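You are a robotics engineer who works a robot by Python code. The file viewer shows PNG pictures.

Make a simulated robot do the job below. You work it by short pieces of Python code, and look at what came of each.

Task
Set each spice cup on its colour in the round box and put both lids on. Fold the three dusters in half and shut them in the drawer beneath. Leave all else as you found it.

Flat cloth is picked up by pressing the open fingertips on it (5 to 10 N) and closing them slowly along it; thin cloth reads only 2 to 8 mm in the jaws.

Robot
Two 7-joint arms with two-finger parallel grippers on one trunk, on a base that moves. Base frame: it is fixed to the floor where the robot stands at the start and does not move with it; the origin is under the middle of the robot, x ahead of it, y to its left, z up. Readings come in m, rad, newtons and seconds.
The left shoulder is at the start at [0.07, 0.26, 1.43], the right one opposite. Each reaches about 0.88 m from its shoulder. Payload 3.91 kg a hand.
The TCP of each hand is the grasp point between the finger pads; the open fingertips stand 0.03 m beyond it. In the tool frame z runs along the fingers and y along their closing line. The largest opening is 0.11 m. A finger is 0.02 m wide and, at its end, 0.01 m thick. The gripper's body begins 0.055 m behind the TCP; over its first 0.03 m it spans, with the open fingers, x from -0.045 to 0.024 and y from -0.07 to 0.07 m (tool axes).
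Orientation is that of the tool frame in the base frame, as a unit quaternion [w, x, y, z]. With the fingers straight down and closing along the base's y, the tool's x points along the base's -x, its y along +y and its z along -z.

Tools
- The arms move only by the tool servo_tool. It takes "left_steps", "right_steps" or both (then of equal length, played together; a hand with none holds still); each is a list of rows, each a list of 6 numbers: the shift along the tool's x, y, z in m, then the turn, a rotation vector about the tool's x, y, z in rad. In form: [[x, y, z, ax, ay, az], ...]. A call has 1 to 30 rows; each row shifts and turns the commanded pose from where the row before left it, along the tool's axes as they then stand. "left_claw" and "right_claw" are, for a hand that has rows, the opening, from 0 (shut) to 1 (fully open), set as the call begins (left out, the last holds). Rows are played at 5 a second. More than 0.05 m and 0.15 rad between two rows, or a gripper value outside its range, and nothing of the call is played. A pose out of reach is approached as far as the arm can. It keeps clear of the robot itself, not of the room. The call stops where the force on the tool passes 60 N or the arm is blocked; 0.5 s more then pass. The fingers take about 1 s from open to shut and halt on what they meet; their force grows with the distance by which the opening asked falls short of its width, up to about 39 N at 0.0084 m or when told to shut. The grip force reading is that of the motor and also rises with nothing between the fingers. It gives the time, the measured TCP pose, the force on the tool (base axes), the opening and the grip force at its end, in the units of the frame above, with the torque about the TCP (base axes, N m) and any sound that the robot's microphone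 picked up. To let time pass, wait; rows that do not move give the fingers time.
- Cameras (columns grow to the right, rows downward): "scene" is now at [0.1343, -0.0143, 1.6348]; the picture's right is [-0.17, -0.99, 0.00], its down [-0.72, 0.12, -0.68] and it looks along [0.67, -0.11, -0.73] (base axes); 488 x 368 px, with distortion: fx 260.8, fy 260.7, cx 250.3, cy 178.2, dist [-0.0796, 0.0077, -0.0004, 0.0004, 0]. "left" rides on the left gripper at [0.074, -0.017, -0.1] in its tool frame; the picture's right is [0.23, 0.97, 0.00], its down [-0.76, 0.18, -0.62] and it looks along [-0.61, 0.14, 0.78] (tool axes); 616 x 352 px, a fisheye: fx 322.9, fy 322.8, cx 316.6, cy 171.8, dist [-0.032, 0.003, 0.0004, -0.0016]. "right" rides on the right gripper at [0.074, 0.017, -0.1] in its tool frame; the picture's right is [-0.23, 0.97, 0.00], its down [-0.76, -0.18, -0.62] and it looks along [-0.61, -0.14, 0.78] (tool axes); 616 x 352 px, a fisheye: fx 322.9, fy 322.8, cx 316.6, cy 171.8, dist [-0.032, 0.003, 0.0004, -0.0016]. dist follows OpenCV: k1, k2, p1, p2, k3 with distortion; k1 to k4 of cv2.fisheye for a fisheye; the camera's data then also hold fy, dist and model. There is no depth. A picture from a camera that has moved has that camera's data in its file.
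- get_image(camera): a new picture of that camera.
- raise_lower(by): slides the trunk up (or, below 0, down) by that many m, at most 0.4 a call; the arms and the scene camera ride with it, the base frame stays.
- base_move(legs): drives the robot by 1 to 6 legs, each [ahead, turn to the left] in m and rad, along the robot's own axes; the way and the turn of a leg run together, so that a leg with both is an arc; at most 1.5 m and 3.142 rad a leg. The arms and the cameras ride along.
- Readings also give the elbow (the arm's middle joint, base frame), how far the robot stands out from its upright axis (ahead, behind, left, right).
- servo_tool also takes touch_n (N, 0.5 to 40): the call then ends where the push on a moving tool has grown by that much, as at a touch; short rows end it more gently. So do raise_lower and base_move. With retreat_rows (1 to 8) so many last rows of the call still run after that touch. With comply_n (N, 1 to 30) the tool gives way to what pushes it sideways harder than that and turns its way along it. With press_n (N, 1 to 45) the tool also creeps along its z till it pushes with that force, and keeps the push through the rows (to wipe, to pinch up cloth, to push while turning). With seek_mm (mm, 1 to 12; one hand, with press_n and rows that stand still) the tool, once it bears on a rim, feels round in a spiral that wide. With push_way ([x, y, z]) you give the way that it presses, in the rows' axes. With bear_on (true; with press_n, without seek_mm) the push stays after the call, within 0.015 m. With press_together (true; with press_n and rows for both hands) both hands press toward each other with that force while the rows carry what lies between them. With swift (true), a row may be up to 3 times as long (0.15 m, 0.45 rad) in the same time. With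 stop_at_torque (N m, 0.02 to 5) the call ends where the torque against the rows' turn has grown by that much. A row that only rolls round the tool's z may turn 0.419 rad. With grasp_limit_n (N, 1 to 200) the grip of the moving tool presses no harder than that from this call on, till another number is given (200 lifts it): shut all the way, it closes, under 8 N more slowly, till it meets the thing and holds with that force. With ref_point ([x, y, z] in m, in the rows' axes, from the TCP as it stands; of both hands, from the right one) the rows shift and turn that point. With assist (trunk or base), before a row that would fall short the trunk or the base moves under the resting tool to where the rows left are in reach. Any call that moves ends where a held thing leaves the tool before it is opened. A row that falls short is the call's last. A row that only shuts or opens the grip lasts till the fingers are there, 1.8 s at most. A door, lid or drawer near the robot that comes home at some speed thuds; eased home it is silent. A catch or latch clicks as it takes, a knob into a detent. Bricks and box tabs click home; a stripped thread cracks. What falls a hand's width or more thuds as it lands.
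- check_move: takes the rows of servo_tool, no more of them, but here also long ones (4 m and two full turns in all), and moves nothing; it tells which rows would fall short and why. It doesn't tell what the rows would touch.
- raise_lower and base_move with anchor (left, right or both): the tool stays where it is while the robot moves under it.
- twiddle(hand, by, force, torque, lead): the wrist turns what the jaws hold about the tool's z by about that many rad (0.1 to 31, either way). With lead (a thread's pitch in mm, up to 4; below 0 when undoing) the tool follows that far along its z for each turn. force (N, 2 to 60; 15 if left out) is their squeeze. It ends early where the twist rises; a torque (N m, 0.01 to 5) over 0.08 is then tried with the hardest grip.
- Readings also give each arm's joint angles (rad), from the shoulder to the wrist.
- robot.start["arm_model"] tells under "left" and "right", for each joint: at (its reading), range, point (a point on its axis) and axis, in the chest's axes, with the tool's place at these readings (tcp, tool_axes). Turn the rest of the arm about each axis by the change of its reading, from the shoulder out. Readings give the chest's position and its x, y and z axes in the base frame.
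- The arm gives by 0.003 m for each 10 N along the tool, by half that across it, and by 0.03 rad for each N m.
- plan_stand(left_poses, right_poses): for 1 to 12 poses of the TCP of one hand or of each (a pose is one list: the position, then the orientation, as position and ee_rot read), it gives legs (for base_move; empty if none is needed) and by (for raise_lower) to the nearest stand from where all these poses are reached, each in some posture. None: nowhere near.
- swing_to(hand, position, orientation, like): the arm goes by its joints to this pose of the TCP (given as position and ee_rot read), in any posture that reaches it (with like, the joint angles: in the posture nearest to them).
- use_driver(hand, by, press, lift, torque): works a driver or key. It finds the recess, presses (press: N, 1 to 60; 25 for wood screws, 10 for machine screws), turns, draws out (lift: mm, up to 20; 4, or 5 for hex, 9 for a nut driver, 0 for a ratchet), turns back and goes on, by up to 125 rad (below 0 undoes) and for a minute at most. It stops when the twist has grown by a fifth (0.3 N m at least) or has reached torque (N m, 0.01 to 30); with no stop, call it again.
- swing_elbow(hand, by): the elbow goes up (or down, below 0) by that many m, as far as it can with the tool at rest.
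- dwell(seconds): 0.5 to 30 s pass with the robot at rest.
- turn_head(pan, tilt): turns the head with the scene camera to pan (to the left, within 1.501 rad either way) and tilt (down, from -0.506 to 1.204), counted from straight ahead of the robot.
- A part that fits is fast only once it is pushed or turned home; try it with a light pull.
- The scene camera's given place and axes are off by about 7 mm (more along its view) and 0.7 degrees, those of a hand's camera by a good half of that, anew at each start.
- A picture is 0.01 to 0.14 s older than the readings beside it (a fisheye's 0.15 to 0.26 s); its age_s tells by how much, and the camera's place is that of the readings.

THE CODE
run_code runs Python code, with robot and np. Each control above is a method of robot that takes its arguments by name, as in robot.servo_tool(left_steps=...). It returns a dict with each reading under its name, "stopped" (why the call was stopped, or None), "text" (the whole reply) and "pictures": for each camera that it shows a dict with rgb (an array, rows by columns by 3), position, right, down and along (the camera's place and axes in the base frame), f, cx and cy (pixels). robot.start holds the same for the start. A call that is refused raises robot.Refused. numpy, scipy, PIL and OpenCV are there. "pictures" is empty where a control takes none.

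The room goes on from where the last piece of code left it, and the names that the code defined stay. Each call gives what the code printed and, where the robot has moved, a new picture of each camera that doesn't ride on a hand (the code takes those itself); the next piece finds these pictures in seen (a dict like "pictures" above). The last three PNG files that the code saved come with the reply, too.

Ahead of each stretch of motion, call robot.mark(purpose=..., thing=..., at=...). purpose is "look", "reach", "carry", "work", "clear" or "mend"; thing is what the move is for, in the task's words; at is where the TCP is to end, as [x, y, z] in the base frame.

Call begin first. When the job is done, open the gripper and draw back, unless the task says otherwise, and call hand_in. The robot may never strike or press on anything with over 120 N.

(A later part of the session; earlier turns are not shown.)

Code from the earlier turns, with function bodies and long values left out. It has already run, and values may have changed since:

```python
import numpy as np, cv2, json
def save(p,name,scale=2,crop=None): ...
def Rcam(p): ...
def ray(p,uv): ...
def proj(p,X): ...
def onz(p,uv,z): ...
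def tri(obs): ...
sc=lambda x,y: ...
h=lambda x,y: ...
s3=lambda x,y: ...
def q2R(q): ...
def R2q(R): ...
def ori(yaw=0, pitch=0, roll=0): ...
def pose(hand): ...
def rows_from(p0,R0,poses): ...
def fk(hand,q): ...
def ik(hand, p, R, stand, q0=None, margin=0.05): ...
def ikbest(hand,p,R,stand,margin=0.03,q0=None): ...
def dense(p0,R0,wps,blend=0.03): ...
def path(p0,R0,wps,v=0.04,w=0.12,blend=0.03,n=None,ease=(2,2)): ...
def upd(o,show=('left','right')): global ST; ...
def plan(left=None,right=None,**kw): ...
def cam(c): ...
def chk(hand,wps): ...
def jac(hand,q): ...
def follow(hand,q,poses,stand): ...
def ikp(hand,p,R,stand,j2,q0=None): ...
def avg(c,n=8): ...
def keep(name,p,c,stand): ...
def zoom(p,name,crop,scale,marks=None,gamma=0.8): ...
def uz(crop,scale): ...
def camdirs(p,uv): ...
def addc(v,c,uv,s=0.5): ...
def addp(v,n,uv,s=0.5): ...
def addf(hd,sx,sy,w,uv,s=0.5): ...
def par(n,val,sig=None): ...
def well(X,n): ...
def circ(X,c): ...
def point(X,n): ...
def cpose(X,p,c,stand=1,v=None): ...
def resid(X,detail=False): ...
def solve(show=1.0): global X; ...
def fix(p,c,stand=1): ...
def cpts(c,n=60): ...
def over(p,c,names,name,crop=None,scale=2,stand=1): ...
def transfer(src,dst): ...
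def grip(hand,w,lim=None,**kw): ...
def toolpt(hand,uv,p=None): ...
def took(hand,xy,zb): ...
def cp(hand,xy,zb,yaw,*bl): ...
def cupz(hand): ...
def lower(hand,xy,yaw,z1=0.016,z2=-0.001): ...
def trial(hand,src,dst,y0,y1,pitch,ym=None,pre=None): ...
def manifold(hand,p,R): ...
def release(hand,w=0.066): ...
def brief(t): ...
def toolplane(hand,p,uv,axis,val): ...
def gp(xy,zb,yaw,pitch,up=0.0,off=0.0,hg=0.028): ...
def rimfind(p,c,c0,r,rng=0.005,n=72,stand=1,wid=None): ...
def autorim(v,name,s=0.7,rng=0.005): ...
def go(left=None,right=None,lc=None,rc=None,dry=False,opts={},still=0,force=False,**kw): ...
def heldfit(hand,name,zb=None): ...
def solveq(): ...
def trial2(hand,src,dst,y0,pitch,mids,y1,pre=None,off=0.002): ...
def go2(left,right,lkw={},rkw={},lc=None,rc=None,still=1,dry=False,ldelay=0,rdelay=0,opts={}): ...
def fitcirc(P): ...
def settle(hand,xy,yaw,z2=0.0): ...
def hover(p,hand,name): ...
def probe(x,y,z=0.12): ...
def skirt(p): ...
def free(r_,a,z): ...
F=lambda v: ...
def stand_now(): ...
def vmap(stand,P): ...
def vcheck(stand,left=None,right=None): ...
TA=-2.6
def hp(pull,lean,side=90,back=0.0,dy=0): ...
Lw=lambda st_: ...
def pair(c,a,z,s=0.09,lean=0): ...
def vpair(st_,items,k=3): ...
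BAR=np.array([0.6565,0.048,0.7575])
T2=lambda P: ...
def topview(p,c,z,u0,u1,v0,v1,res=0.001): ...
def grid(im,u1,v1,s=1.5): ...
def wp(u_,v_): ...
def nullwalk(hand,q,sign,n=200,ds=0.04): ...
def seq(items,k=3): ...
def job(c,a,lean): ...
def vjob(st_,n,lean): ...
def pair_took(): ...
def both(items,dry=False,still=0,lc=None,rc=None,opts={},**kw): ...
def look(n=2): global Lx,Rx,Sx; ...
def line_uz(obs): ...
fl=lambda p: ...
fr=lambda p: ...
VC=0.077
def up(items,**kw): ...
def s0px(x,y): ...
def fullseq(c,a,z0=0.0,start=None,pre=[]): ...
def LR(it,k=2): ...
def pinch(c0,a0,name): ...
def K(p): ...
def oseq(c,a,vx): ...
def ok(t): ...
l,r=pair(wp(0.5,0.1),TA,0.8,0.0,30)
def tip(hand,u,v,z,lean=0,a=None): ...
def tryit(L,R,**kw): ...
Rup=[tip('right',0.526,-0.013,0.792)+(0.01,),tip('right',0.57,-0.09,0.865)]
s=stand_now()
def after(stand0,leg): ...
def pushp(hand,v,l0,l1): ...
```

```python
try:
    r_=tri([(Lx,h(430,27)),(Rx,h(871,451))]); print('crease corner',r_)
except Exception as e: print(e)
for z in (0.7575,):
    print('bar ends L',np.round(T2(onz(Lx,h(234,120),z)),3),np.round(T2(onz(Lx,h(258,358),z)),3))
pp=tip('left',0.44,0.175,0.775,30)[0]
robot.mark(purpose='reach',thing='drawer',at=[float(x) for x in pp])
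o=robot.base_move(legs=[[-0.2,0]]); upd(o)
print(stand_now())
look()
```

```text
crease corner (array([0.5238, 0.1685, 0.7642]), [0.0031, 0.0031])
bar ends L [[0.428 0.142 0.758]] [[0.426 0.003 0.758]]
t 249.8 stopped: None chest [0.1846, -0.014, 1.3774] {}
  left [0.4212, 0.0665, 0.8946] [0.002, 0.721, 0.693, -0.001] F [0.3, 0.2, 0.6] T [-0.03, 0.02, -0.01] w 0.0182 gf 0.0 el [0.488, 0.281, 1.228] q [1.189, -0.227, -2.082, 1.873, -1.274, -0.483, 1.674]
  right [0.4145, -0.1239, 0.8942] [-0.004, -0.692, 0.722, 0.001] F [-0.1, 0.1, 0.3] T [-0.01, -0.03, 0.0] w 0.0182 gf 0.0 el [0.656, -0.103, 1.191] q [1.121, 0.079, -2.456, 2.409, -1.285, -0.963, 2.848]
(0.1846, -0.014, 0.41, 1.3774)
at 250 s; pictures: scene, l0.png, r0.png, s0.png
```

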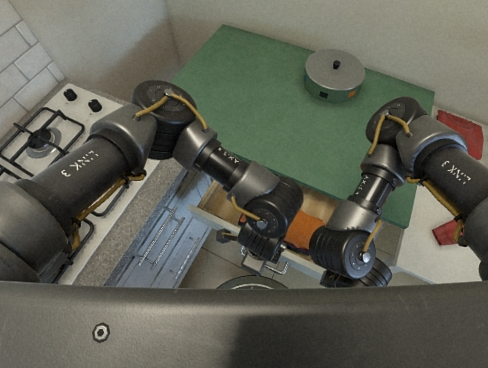

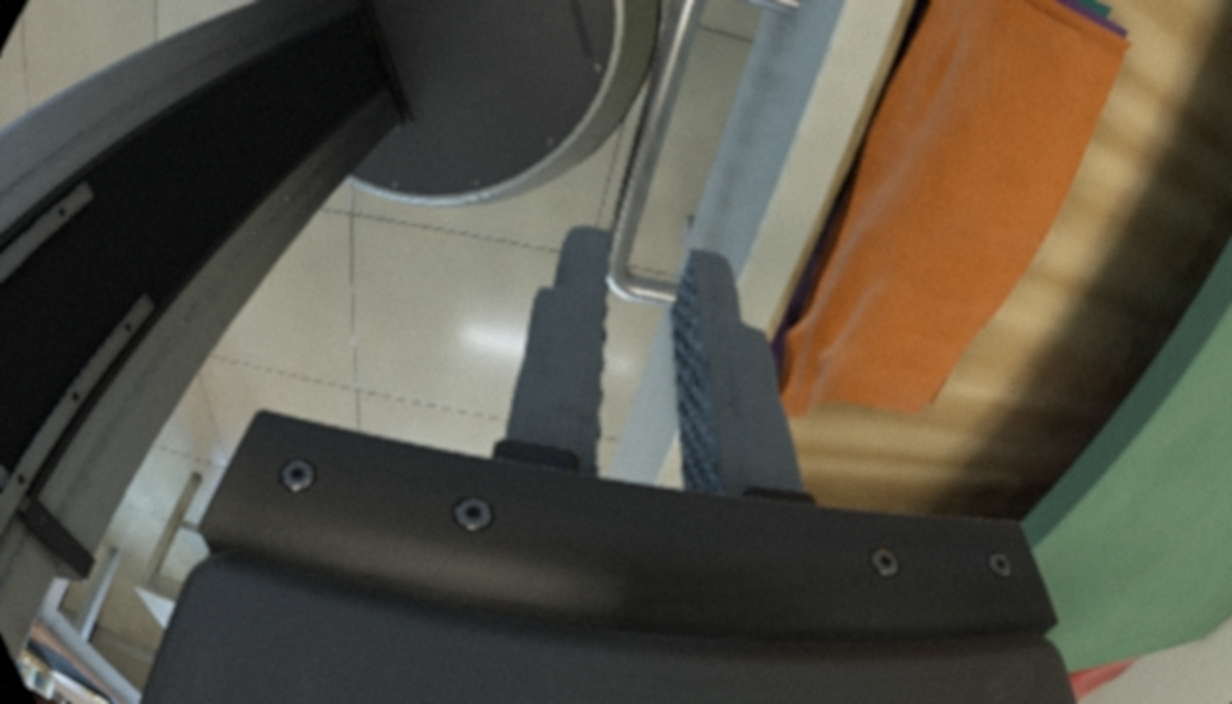

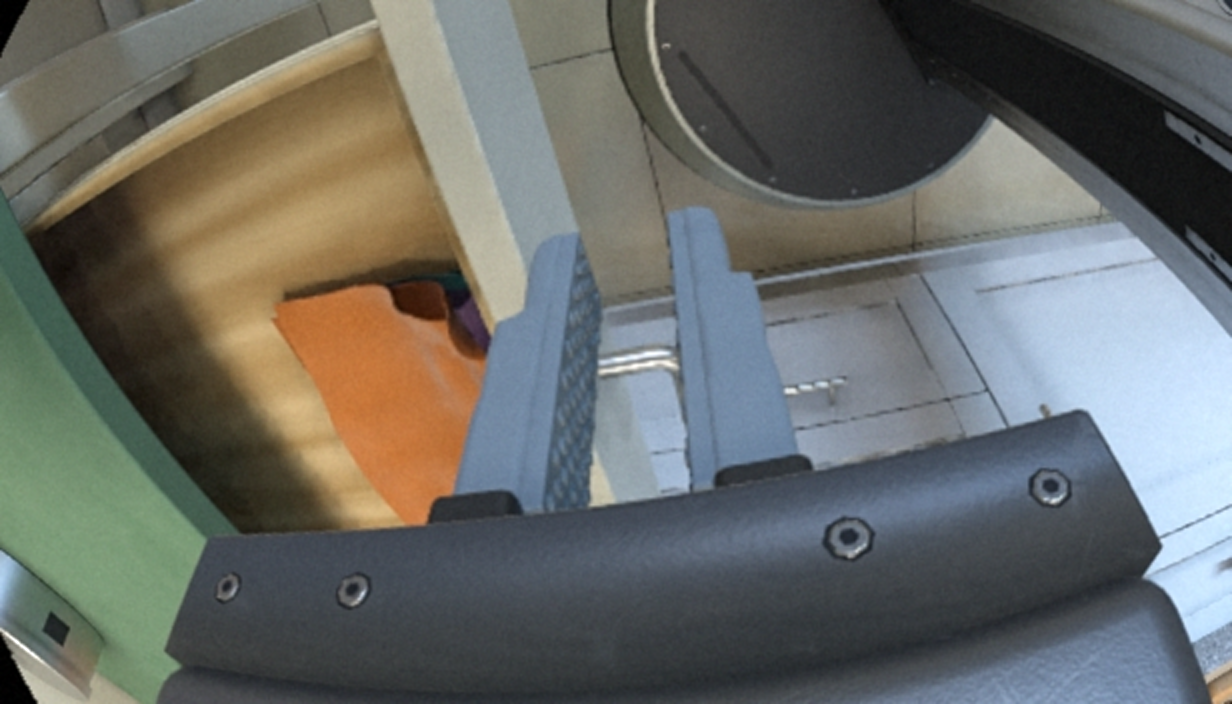

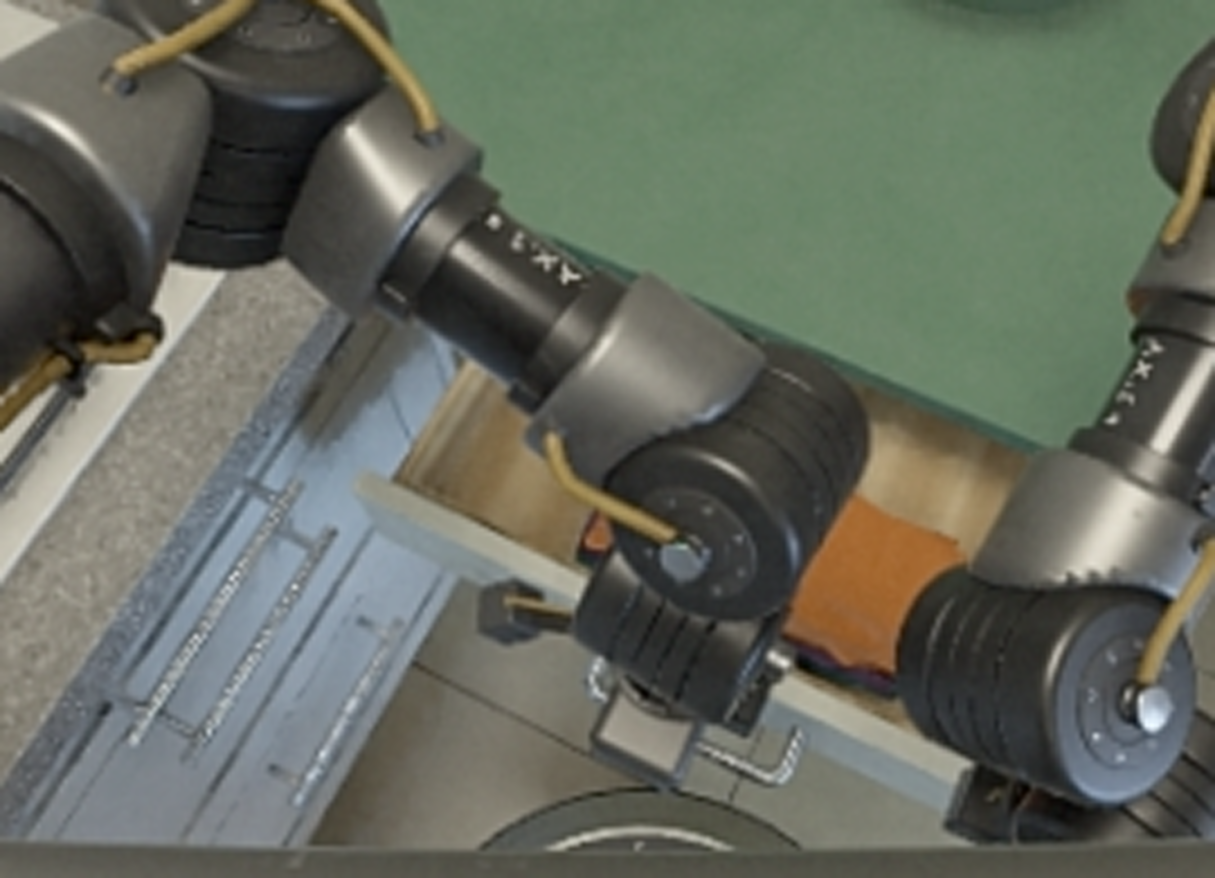

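```python
for p in [(835,20),(790,150),(742,275)]: print('L top front',np.round(T2(onz(Lx,h(*p),0.81)),4))
for p in [(440,20),(480,150),(520,270)]: print('R top front',np.round(T2(onz(Rx,h(*p),0.81)),4))
for p in [(685,10),(618,275)]: print('bar',np.round(T2(onz(Lx,h(*p),0.7575)),4))
print('BAR closed',T2(np.array(BAR)))
VP=0.18
appr=[tip('left',0.418,0.165,0.84,14)+(0.025,),tip('left',0.437,VP,0.775,30)]
push=[tip('left',0.52,VP,0.772,37),tip('left',0.60,VP,0.769,43),tip('left',0.695,VP,0.765,48)]
for its in (appr,appr+push):
    try: go(left=its,dry=True,v=0.04)
    except Exception as e: print(e)
zoom(Rx,'f.png',(110,110,290,270),5)
```

```text
L top front [[0.4639 0.1453 0.81  ]]
L top front [[0.4645 0.101  0.81  ]]
L top front [[0.4645 0.0526 0.81  ]]
R top front [[ 0.4638 -0.1647  0.81  ]]
R top front [[ 0.4652 -0.1214  0.81  ]]
R top front [[ 0.4666 -0.0763  0.81  ]]
bar [[0.4271 0.1277 0.7575]]
bar [[0.4296 0.0092 0.7575]]
BAR closed [[0.6536 0.0777 0.7575]]
7 rows; every row is in reach
13 rows; every row is in reach
at 250 s; pictures: scene, f.png
```

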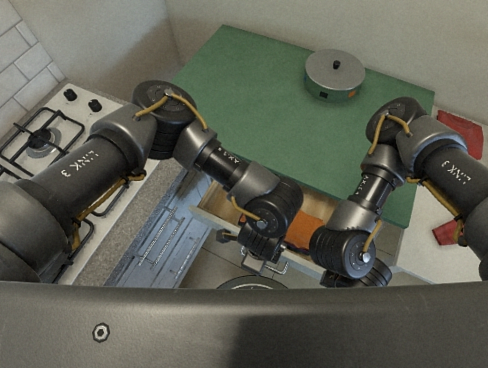

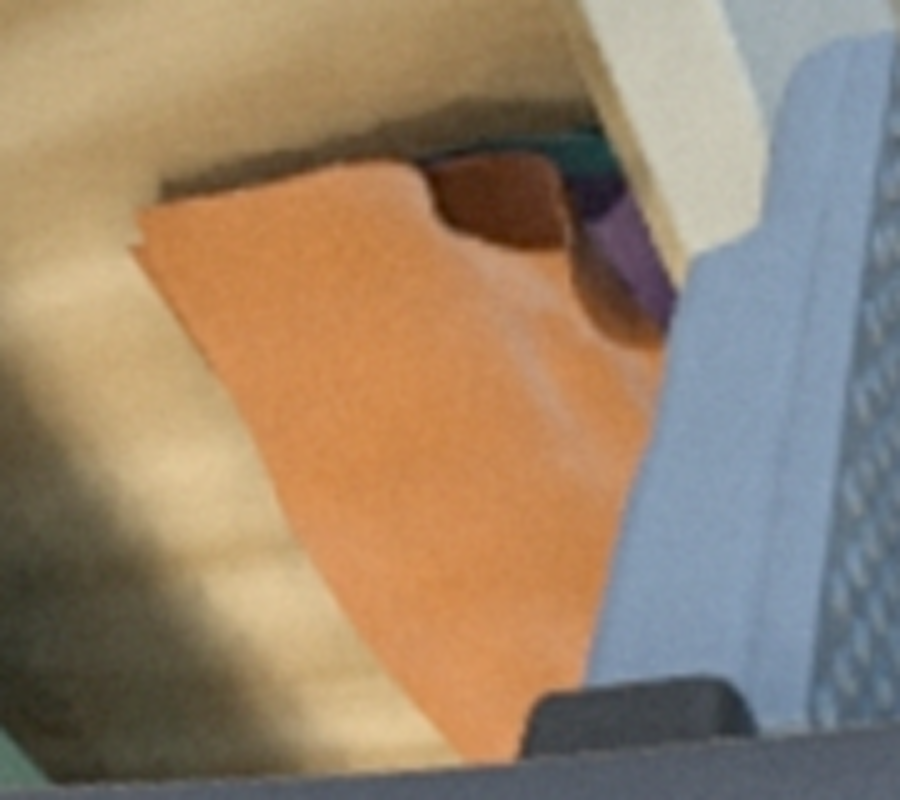

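```python
zoom(Lx,'f.png',(370,110,520,230),6)
for z in (0.75,0.76,0.77,0.78,0.79):
    print(z,np.round(T2(onz(Rx,(110+566/5,110+248/5),z)),4),np.round(T2(onz(Lx,h(790,413),z)),4),np.round(T2(onz(Lx,h(803,415),z)),4))
```

```text
0.75 [[ 0.531  -0.0255  0.75  ]] [[ 0.5418 -0.0601  0.75  ]] [[ 0.5498 -0.06    0.75  ]]
0.76 [[ 0.5258 -0.0317  0.76  ]] [[ 0.536  -0.0511  0.76  ]] [[ 0.5437 -0.051   0.76  ]]
0.77 [[ 0.5207 -0.0379  0.77  ]] [[ 0.5303 -0.0422  0.77  ]] [[ 0.5376 -0.0421  0.77  ]]
0.78 [[ 0.5155 -0.0442  0.78  ]] [[ 0.5245 -0.0332  0.78  ]] [[ 0.5315 -0.0331  0.78  ]]
0.79 [[ 0.5103 -0.0504  0.79  ]] [[ 0.5187 -0.0243  0.79  ]] [[ 0.5255 -0.0242  0.79  ]]
at 250 s; pictures: f.png
```

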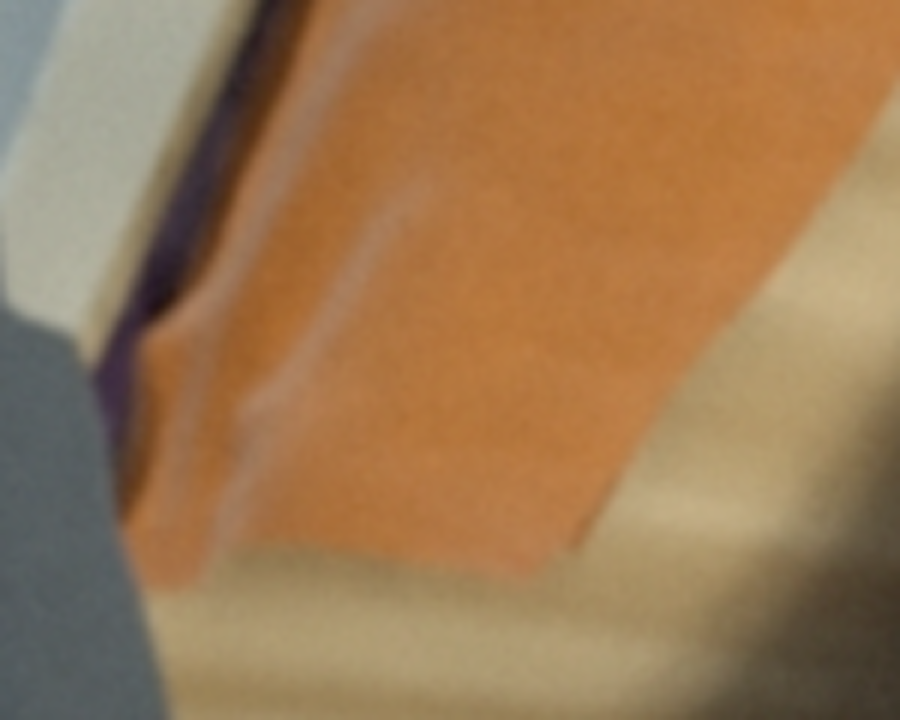

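```python
o=go(left=appr,lc=0.0,v=0.03)
pe=tip('left',0.686,VP,0.765,48)[0]
robot.mark(purpose='work',thing='drawer',at=[float(x) for x in pe])
push=[tip('left',0.52,VP,0.772,37),tip('left',0.60,VP,0.769,43),tip('left',0.668,VP,0.766,47)]
o=go(left=push,v=0.016,still=1)
print(o['text'][-400:])
look()
```

```text
t 251.8 stopped: None chest [0.1801, -0.0155, 1.3769] {"left joints allow a turn about the tool's z of": [4.014, -5.061]}
  left [0.4272, 0.1601, 0.8017] [0.187, 0.697, 0.668, 0.18] F [0.3, -0.1, 0.2] T [0.02, 0.06, 0.03] w 0.0 gf 3.8 el [0.433, 0.374, 1.169] q [1.059, 0.035, -2.553, 1.868, -0.276, -1.232, 0.929]
t 255.6 stopped: None chest [0.1772, -0.016, 1.3775] {"left joints allow a turn about the tool's z of": [3.665, -3.665]}
  left [0.6476, 0.1487, 0.7915] [0.293, 0.663, 0.631, 0.277] F [-13.7, 1.2, 12.4] T [-0.04, -0.15, 0.03] w 0.0 gf 4.0 el [0.403, 0.36, 1.127] q [0.897, 0.054, -2.196, 1.241, 0.19, -0.841, 0.15]
, 2.848]
right_elbow: [0.656, -0.103, 1.191]
left joints allow a turn about the tool's z of: [3.665, -3.665]
trunk travel left (down, up): [-0.887, 0.053]
robot x, y, heading: [0.1822, -0.015, 0.41]
stands out: [0.52, 0.28, 0.34, 0.35]
chest position: [0.1772, -0.016, 1.3775]
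chest axes: [[0.9164, 0.4001, 0.0023], [-0.4001, 0.9165, -0.0008], [-0.0024, -0.0002, 1.0]]
head pan, tilt: [-0.002, 1.098]
at 256 s; pictures: scene, l0.png, r0.png, s0.png
```

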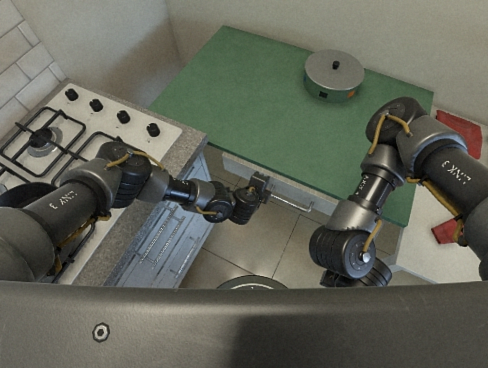

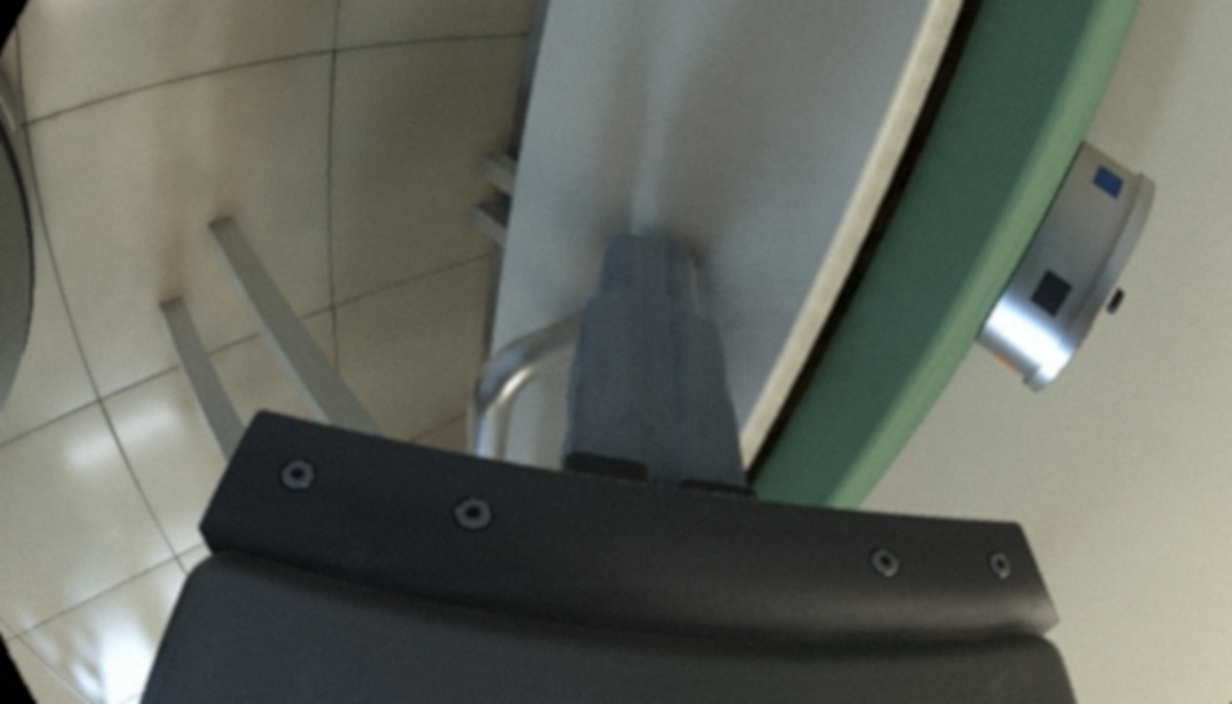

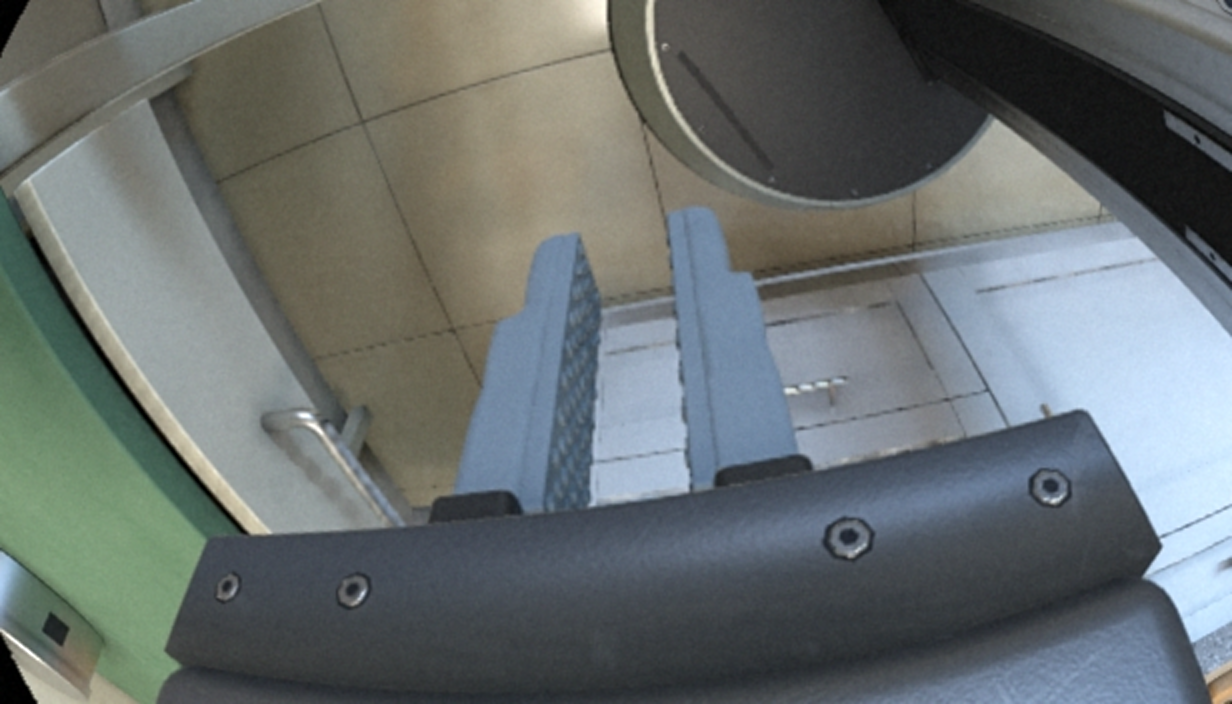

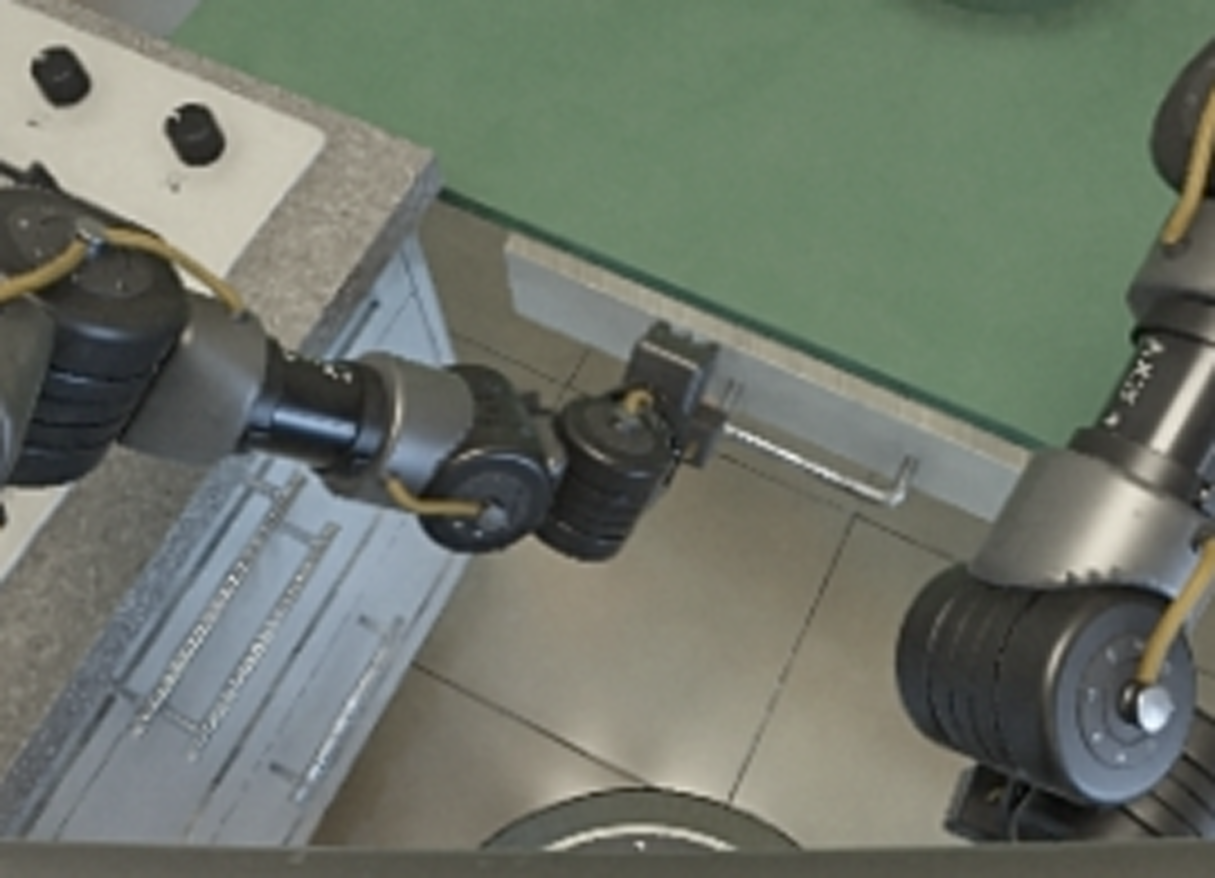

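```python
p,Rm=pose('left')
Rm_=Rm if isinstance(Rm,np.ndarray) else Rm.as_matrix()
d=np.array([np.cos(np.radians(TA)),np.sin(np.radians(TA)),0.0])
rows=[list(Rm_.T@(d*0.003+np.array([0,0,0.0006 if i<5 else 0])))+[0,0,0] for i in range(16)]
o=robot.servo_tool(left_steps=rows,touch_n=18); upd(o)
p,Rm=pose('left'); Rm_=Rm if isinstance(Rm,np.ndarray) else Rm.as_matrix()
print('tip',T2(p+Rm_[:,2]*0.03)); print(o['text'][:500])
look()
```

```text
t 258.5 stopped: stopped in row 12 (left hand): the force on the tool changed by as much as was asked; the commanded pose now lies on the row's line, as far along as the tool got chest [0.1775, -0.0157, 1.3774] {"left joints allow a turn about the tool's z of": [3.665, -3.316], 'heard': 'thud', 'stopped in row 12 (left hand)': "the force on the tool changed by as much as was asked; the commanded pose now lies on the row's line, as far along as the tool got"}
  left [0.6709, 0.1475, 0.7919] [0.289, 0.665, 0.631, 0.274] F [-6.7, 0.7, 2.7] T [0.01, -0.01, 0.07] w 0.0 gf 4.5 el [0.408, 0.35, 1.127] q [0.894, 0.028, -2.133, 1.161, 0.115, -0.782, 0.157]
  right [0.4098, -0.1252, 0.8955] [-0.002, -0.691, 0.722, -0.001] F [-0.5, 0.3, 0.5] T [-0.05, -0.06, -0.01] w 0.0182 gf 0.1 el [0.656, -0.104, 1.191] q [1.121, 0.08, -2.454, 2.409, -1.285, -0.963, 2.848]
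tip [[0.6854 0.1776 0.7714]]
time: 258.5
left_position: [0.6709, 0.1475, 0.7919]
left_ee_rot: [0.289, 0.665, 0.631, 0.274]
left_ft_force: [-6.7, 0.7, 2.7]
left_ft_torque: [0.01, -0.01, 0.07]
left_grip_width: 0.0
left_gripper_force: 4.5
left_joint angles: [0.894, 0.028, -2.133, 1.161, 0.115, -0.782, 0.157]
left_elbow: [0.408, 0.35, 1.127]
right_position: [0.4098, -0.1252, 0.8955]
right_ee_rot: [-0.002, -0.691, 0.722, -0.001]
right_ft_force: [-0.5, 0.3, 0.5]
right_ft_torque: [-0.05, -0.06, -0.01]
right_grip_width: 0.0182
righ
at 258 s; pictures: scene, l0.png, r0.png, s0.png
```

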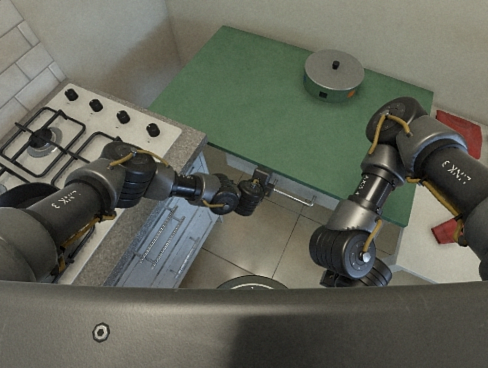

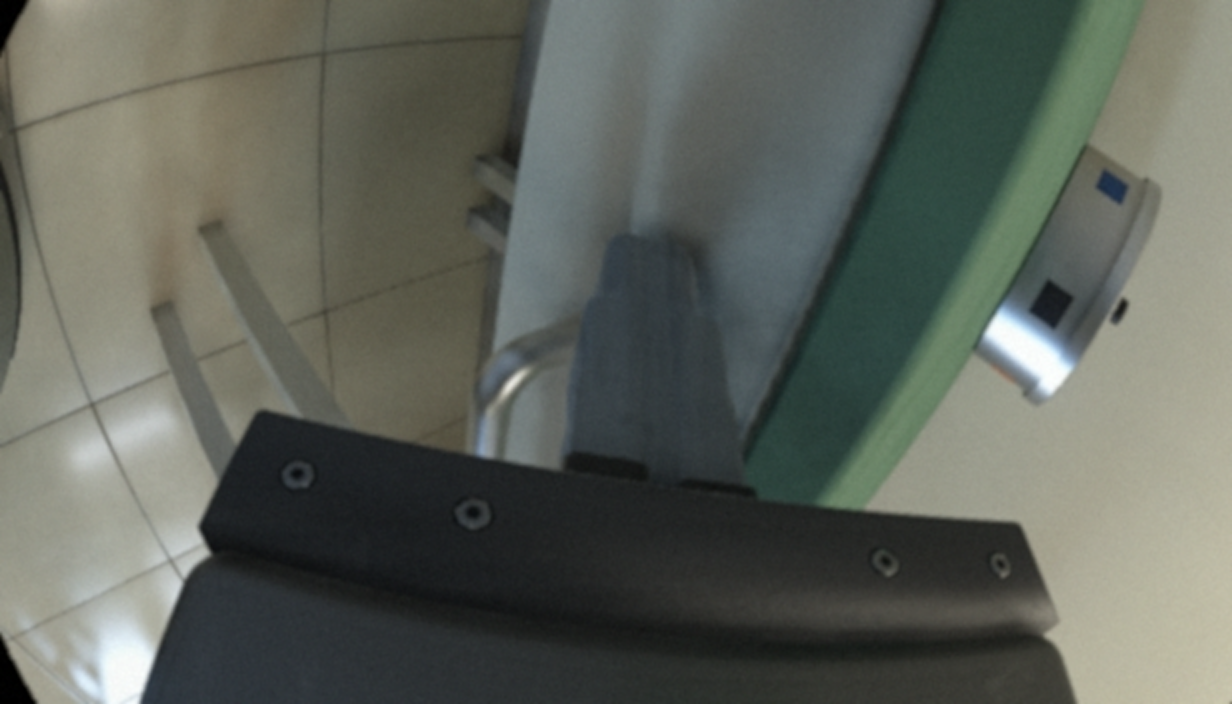

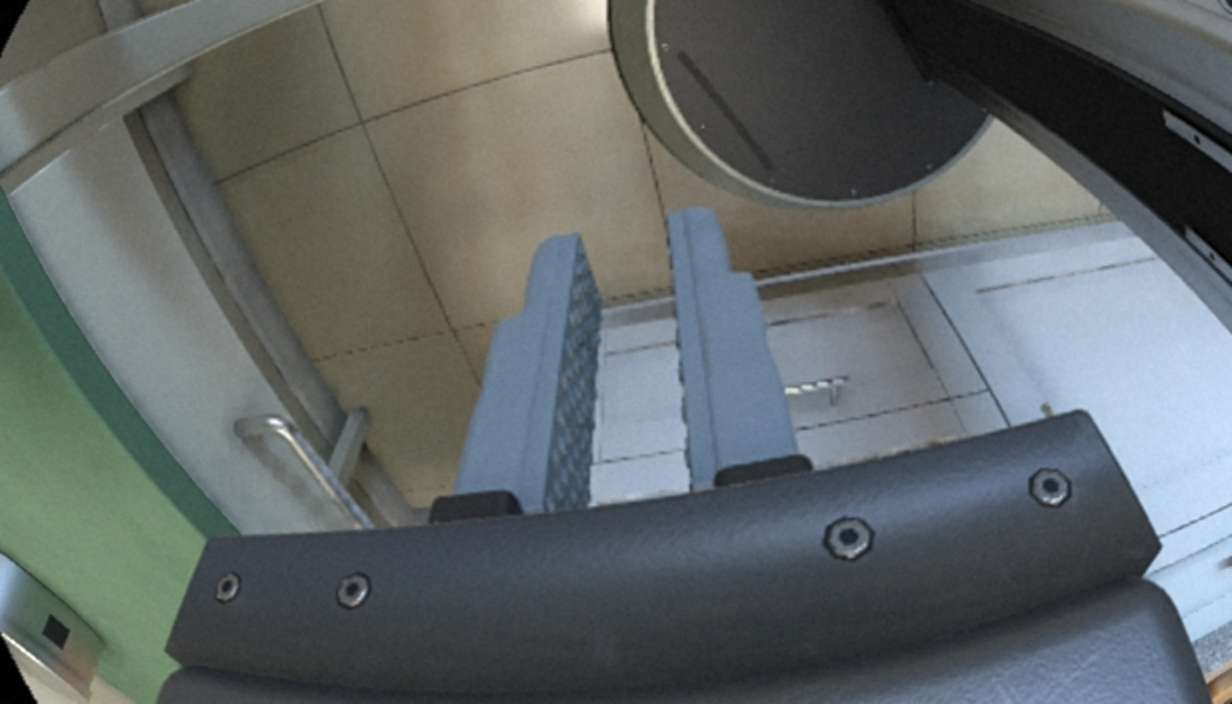

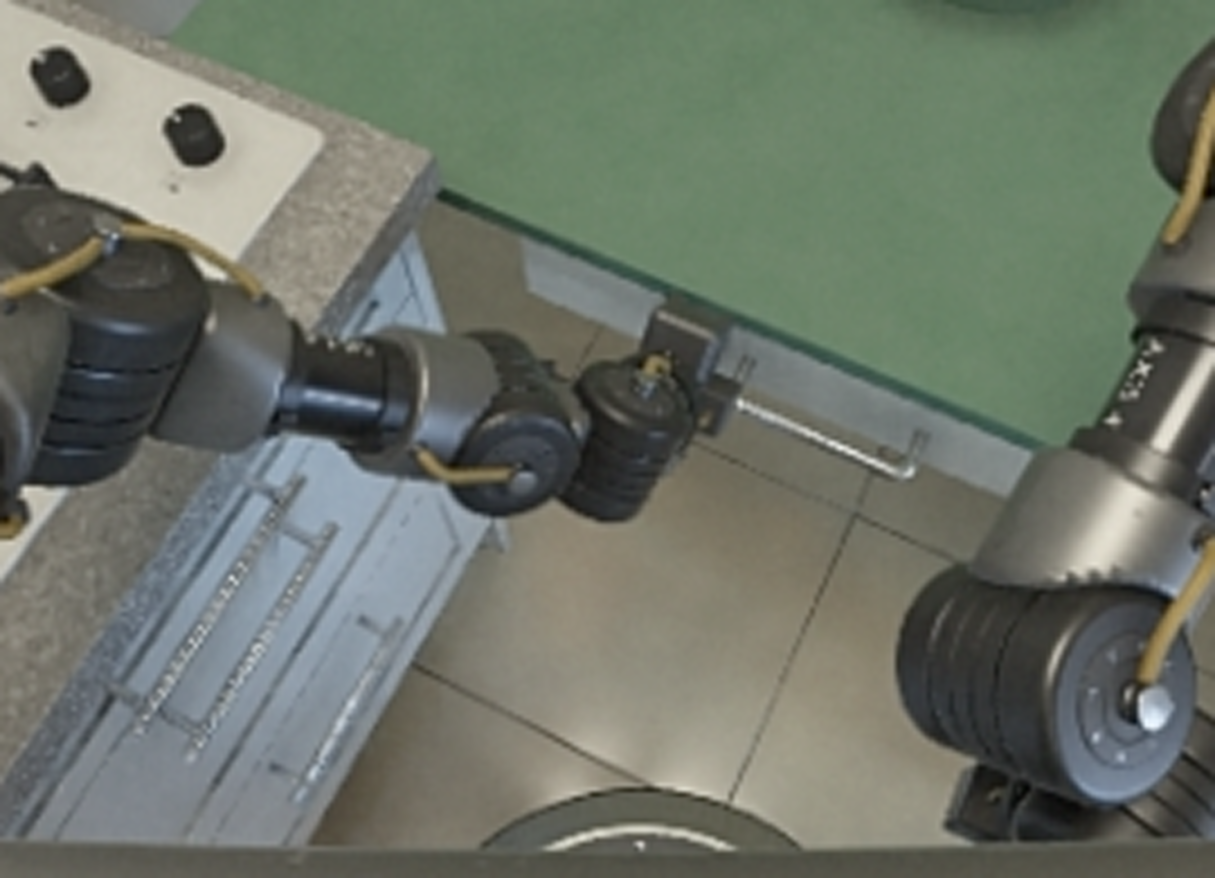

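```python
pe=tip('left',0.50,0.17,0.86,25)[0]
robot.mark(purpose='clear',thing='drawer',at=[float(x) for x in pe])
o=go(left=[tip('left',0.635,VP,0.785,45)],v=0.025)
pr=pose('right')
o=go(left=[tip('left',0.50,0.17,0.86,25)],right=[(pr[0],pr[1])],lc=0.11,rc=0.11,v=0.03,still=2)
look()
for p in [(282,424),(365,520)]: print('bar now',np.round(T2(onz(Rx,h(*p),0.7575)),4))
```

```text
t 259.8 stopped: None chest [0.1803, -0.0155, 1.3775] {"left joints allow a turn about the tool's z of": [3.665, -3.84]}
  left [0.6243, 0.153, 0.8044] [0.278, 0.667, 0.639, 0.265] F [-0.2, 0.1, 0.1] T [0.0, 0.0, 0.01] w 0.0 gf 4.4 el [0.397, 0.384, 1.131] q [0.909, 0.119, -2.159, 1.395, 0.161, -0.927, 0.124]
t 262.3 stopped: None chest [0.1799, -0.0164, 1.378] {"left joints allow a turn about the tool's z of": [3.316, -5.236], "right joints allow a turn about the tool's z of": [0.175, -5.76]}
  left [0.4946, 0.1468, 0.8871] [0.154, 0.707, 0.674, 0.149] F [0.1, 0.1, 0.2] T [-0.02, 0.03, 0.01] w 0.11 gf 0.1 el [0.225, 0.316, 1.014] q [0.218, 0.126, -0.78, 1.902, -1.438, -1.475, 0.236]
    {'left_mean force': [0.45, 0.44, 0.47]}
  right [0.4112, -0.1258, 0.895] [-0.003, -0.691, 0.722, 0.001] F [-0.1, 0.0, 0.4] T [-0.01, -0.01, -0.01] w 0.11 gf 0.1 el [0.656, -0.105, 1.191] q [1.119, 0.084, -2.452, 2.407, -1.281, -0.963, 2.84]
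    {'right_mean force': [-0.03, 0.25, 0.38]}
bar now [[0.6612 0.0144 0.7575]]
bar now [[0.6545 0.1097 0.7575]]
at 262 s; pictures: scene, l0.png, r0.png, s0.png
```

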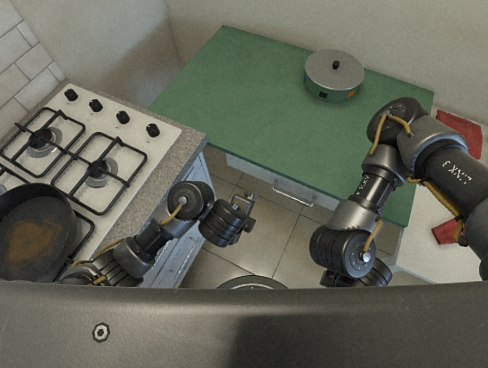

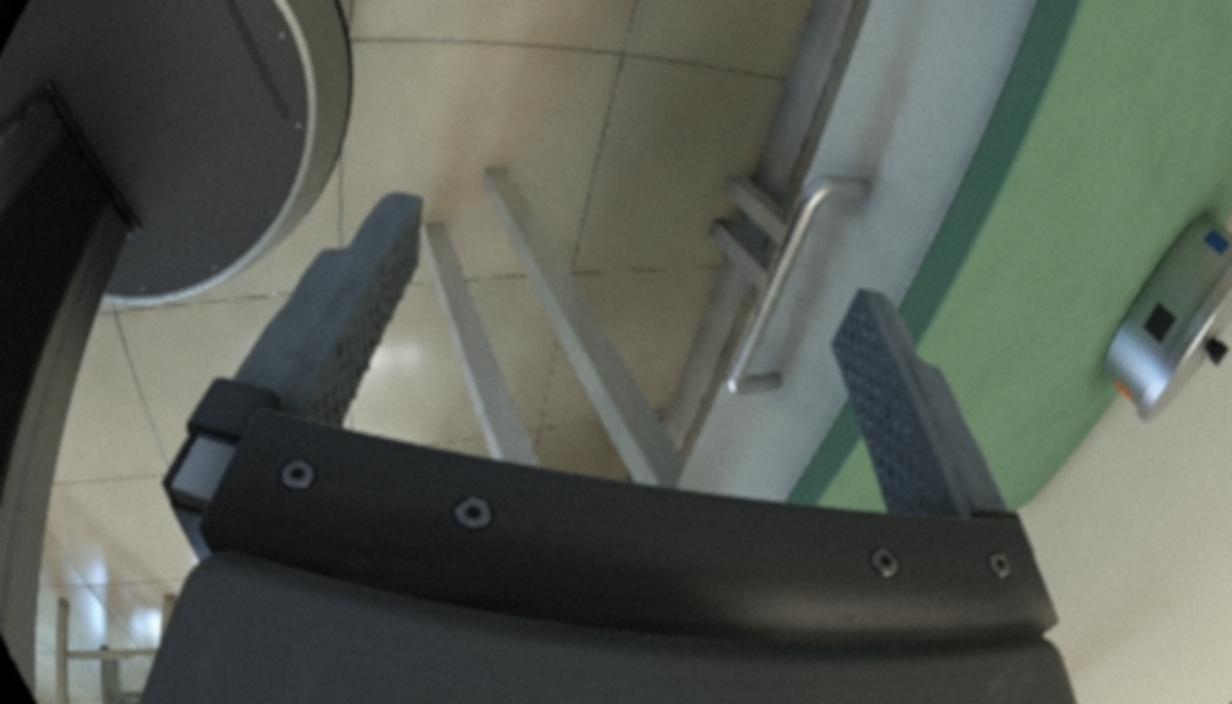

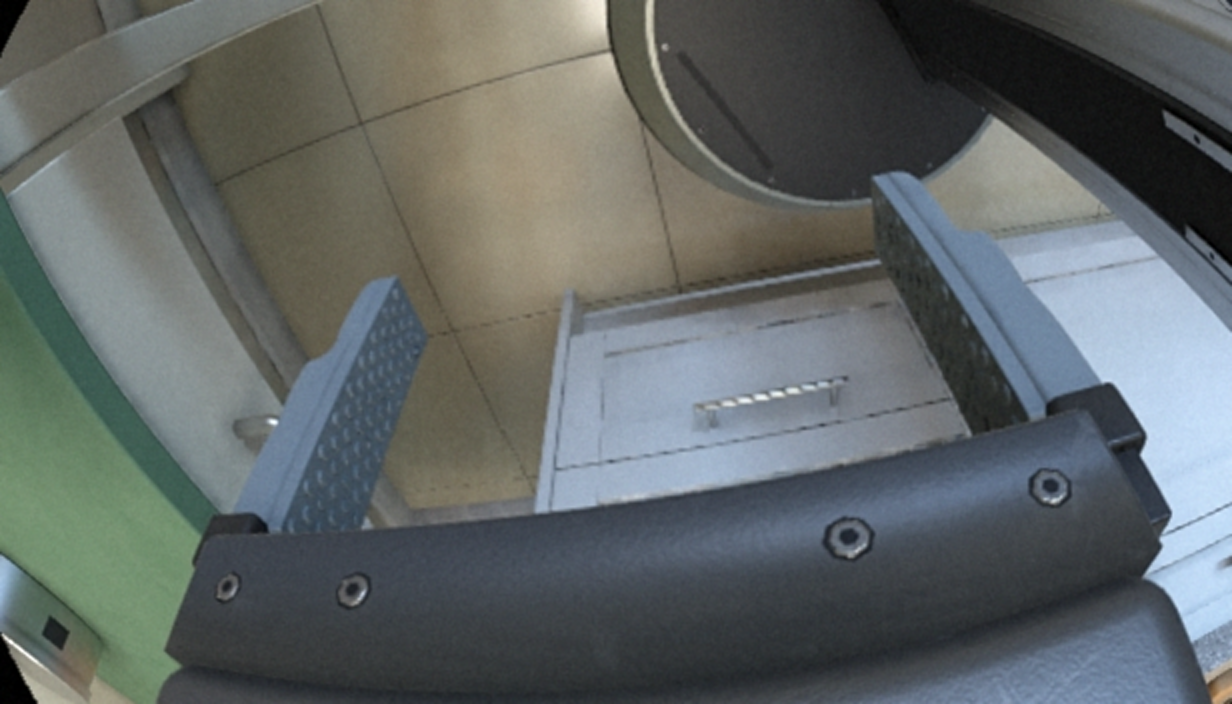

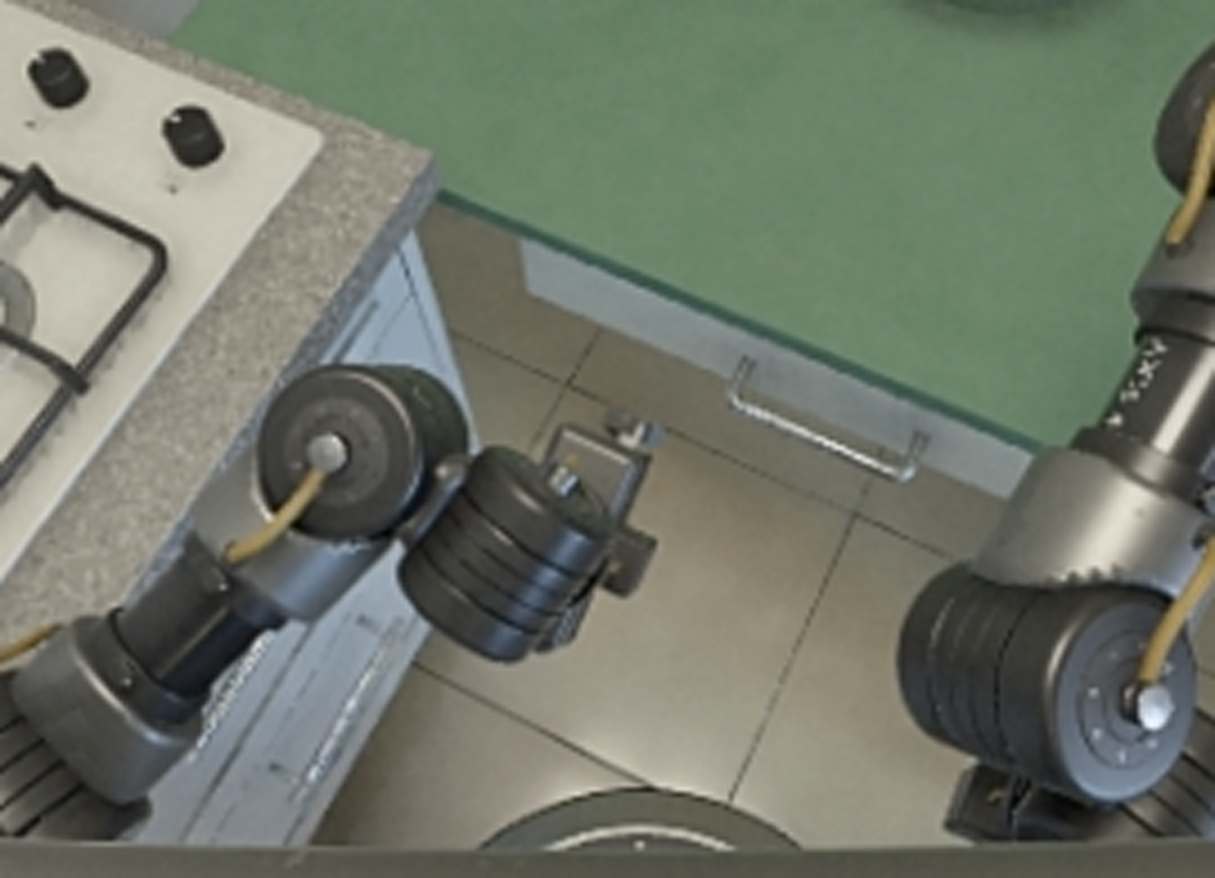

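```python
print(o['text'][:120], 'heard' in o['text'])
for nm,p,z in [('pan rim nearest',(76,222),0.99),('pan rim nearest2',(60,268),0.99),('counter edge',(150,218),0.91),('counter edge',(110,275),0.91),('counter corner',(206,134),0.91)]:
    print(nm,np.round(onz(Sx,p,z),3))
print('box knob',np.round(onz(Sx,(336,64),0.935),3))
zoom(Sx,'f.png',(0,130,260,300),4.5)
zoom(Sx,'t0.png',(280,30,400,120),8)
```

```text
time: 262.3
left_position: [0.4946, 0.1468, 0.8871]
left_ee_rot: [0.154, 0.707, 0.674, 0.149]
left_ft_force: [0.1, 0.1,  False
pan rim nearest [[0.285 0.477 0.99 ]]
pan rim nearest2 [[0.185 0.442 0.99 ]]
counter edge [[0.379 0.359 0.91 ]]
counter edge [[0.214 0.371 0.91 ]]
counter corner [[0.679 0.35  0.91 ]]
box knob [[1.125 0.06  0.935]]
at 262 s; pictures: f.png, t0.png
```

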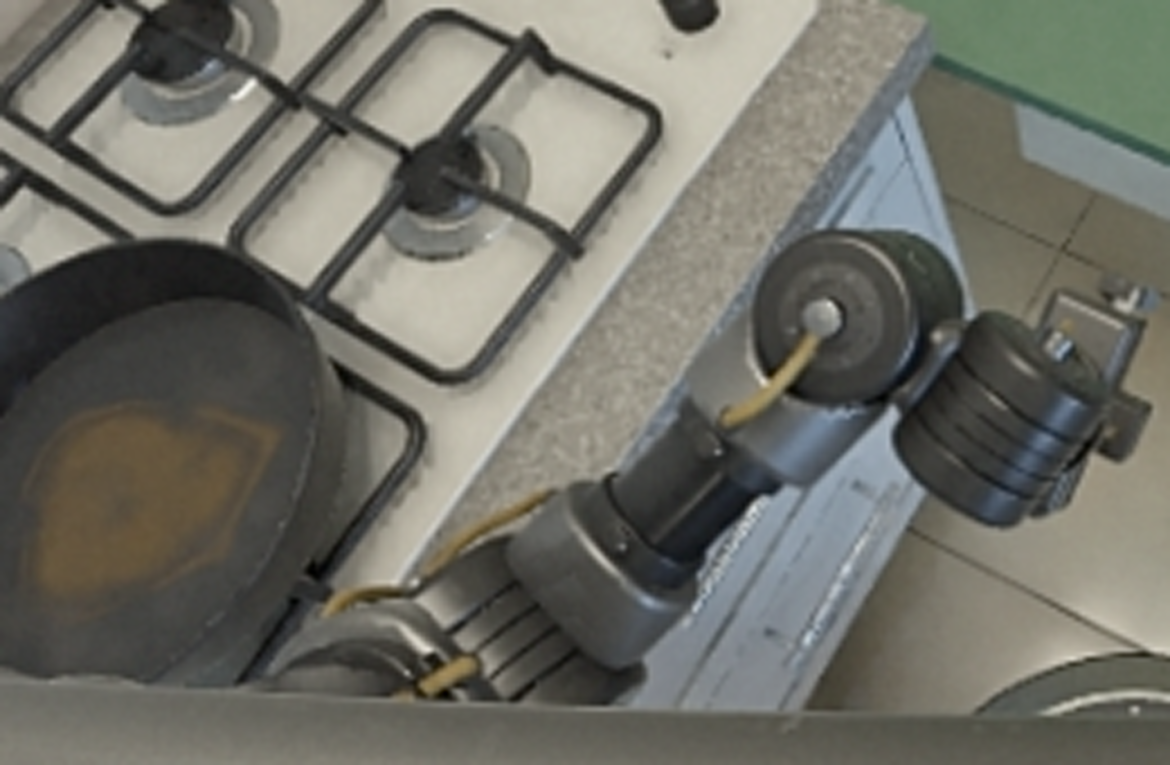

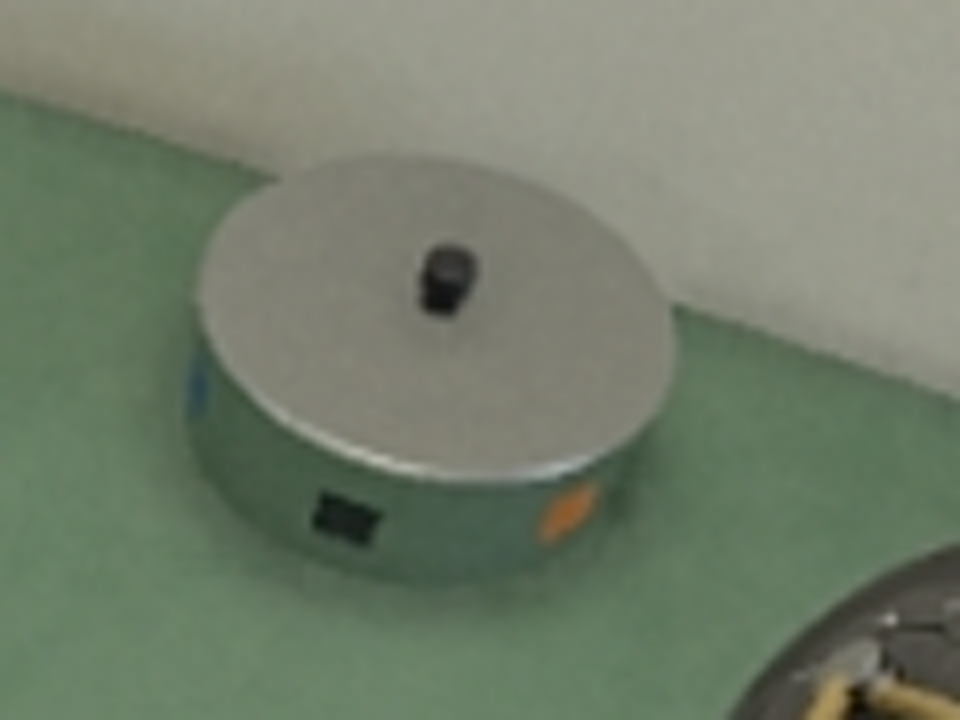

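Request:
hand_in()

```text
Handed in.
```

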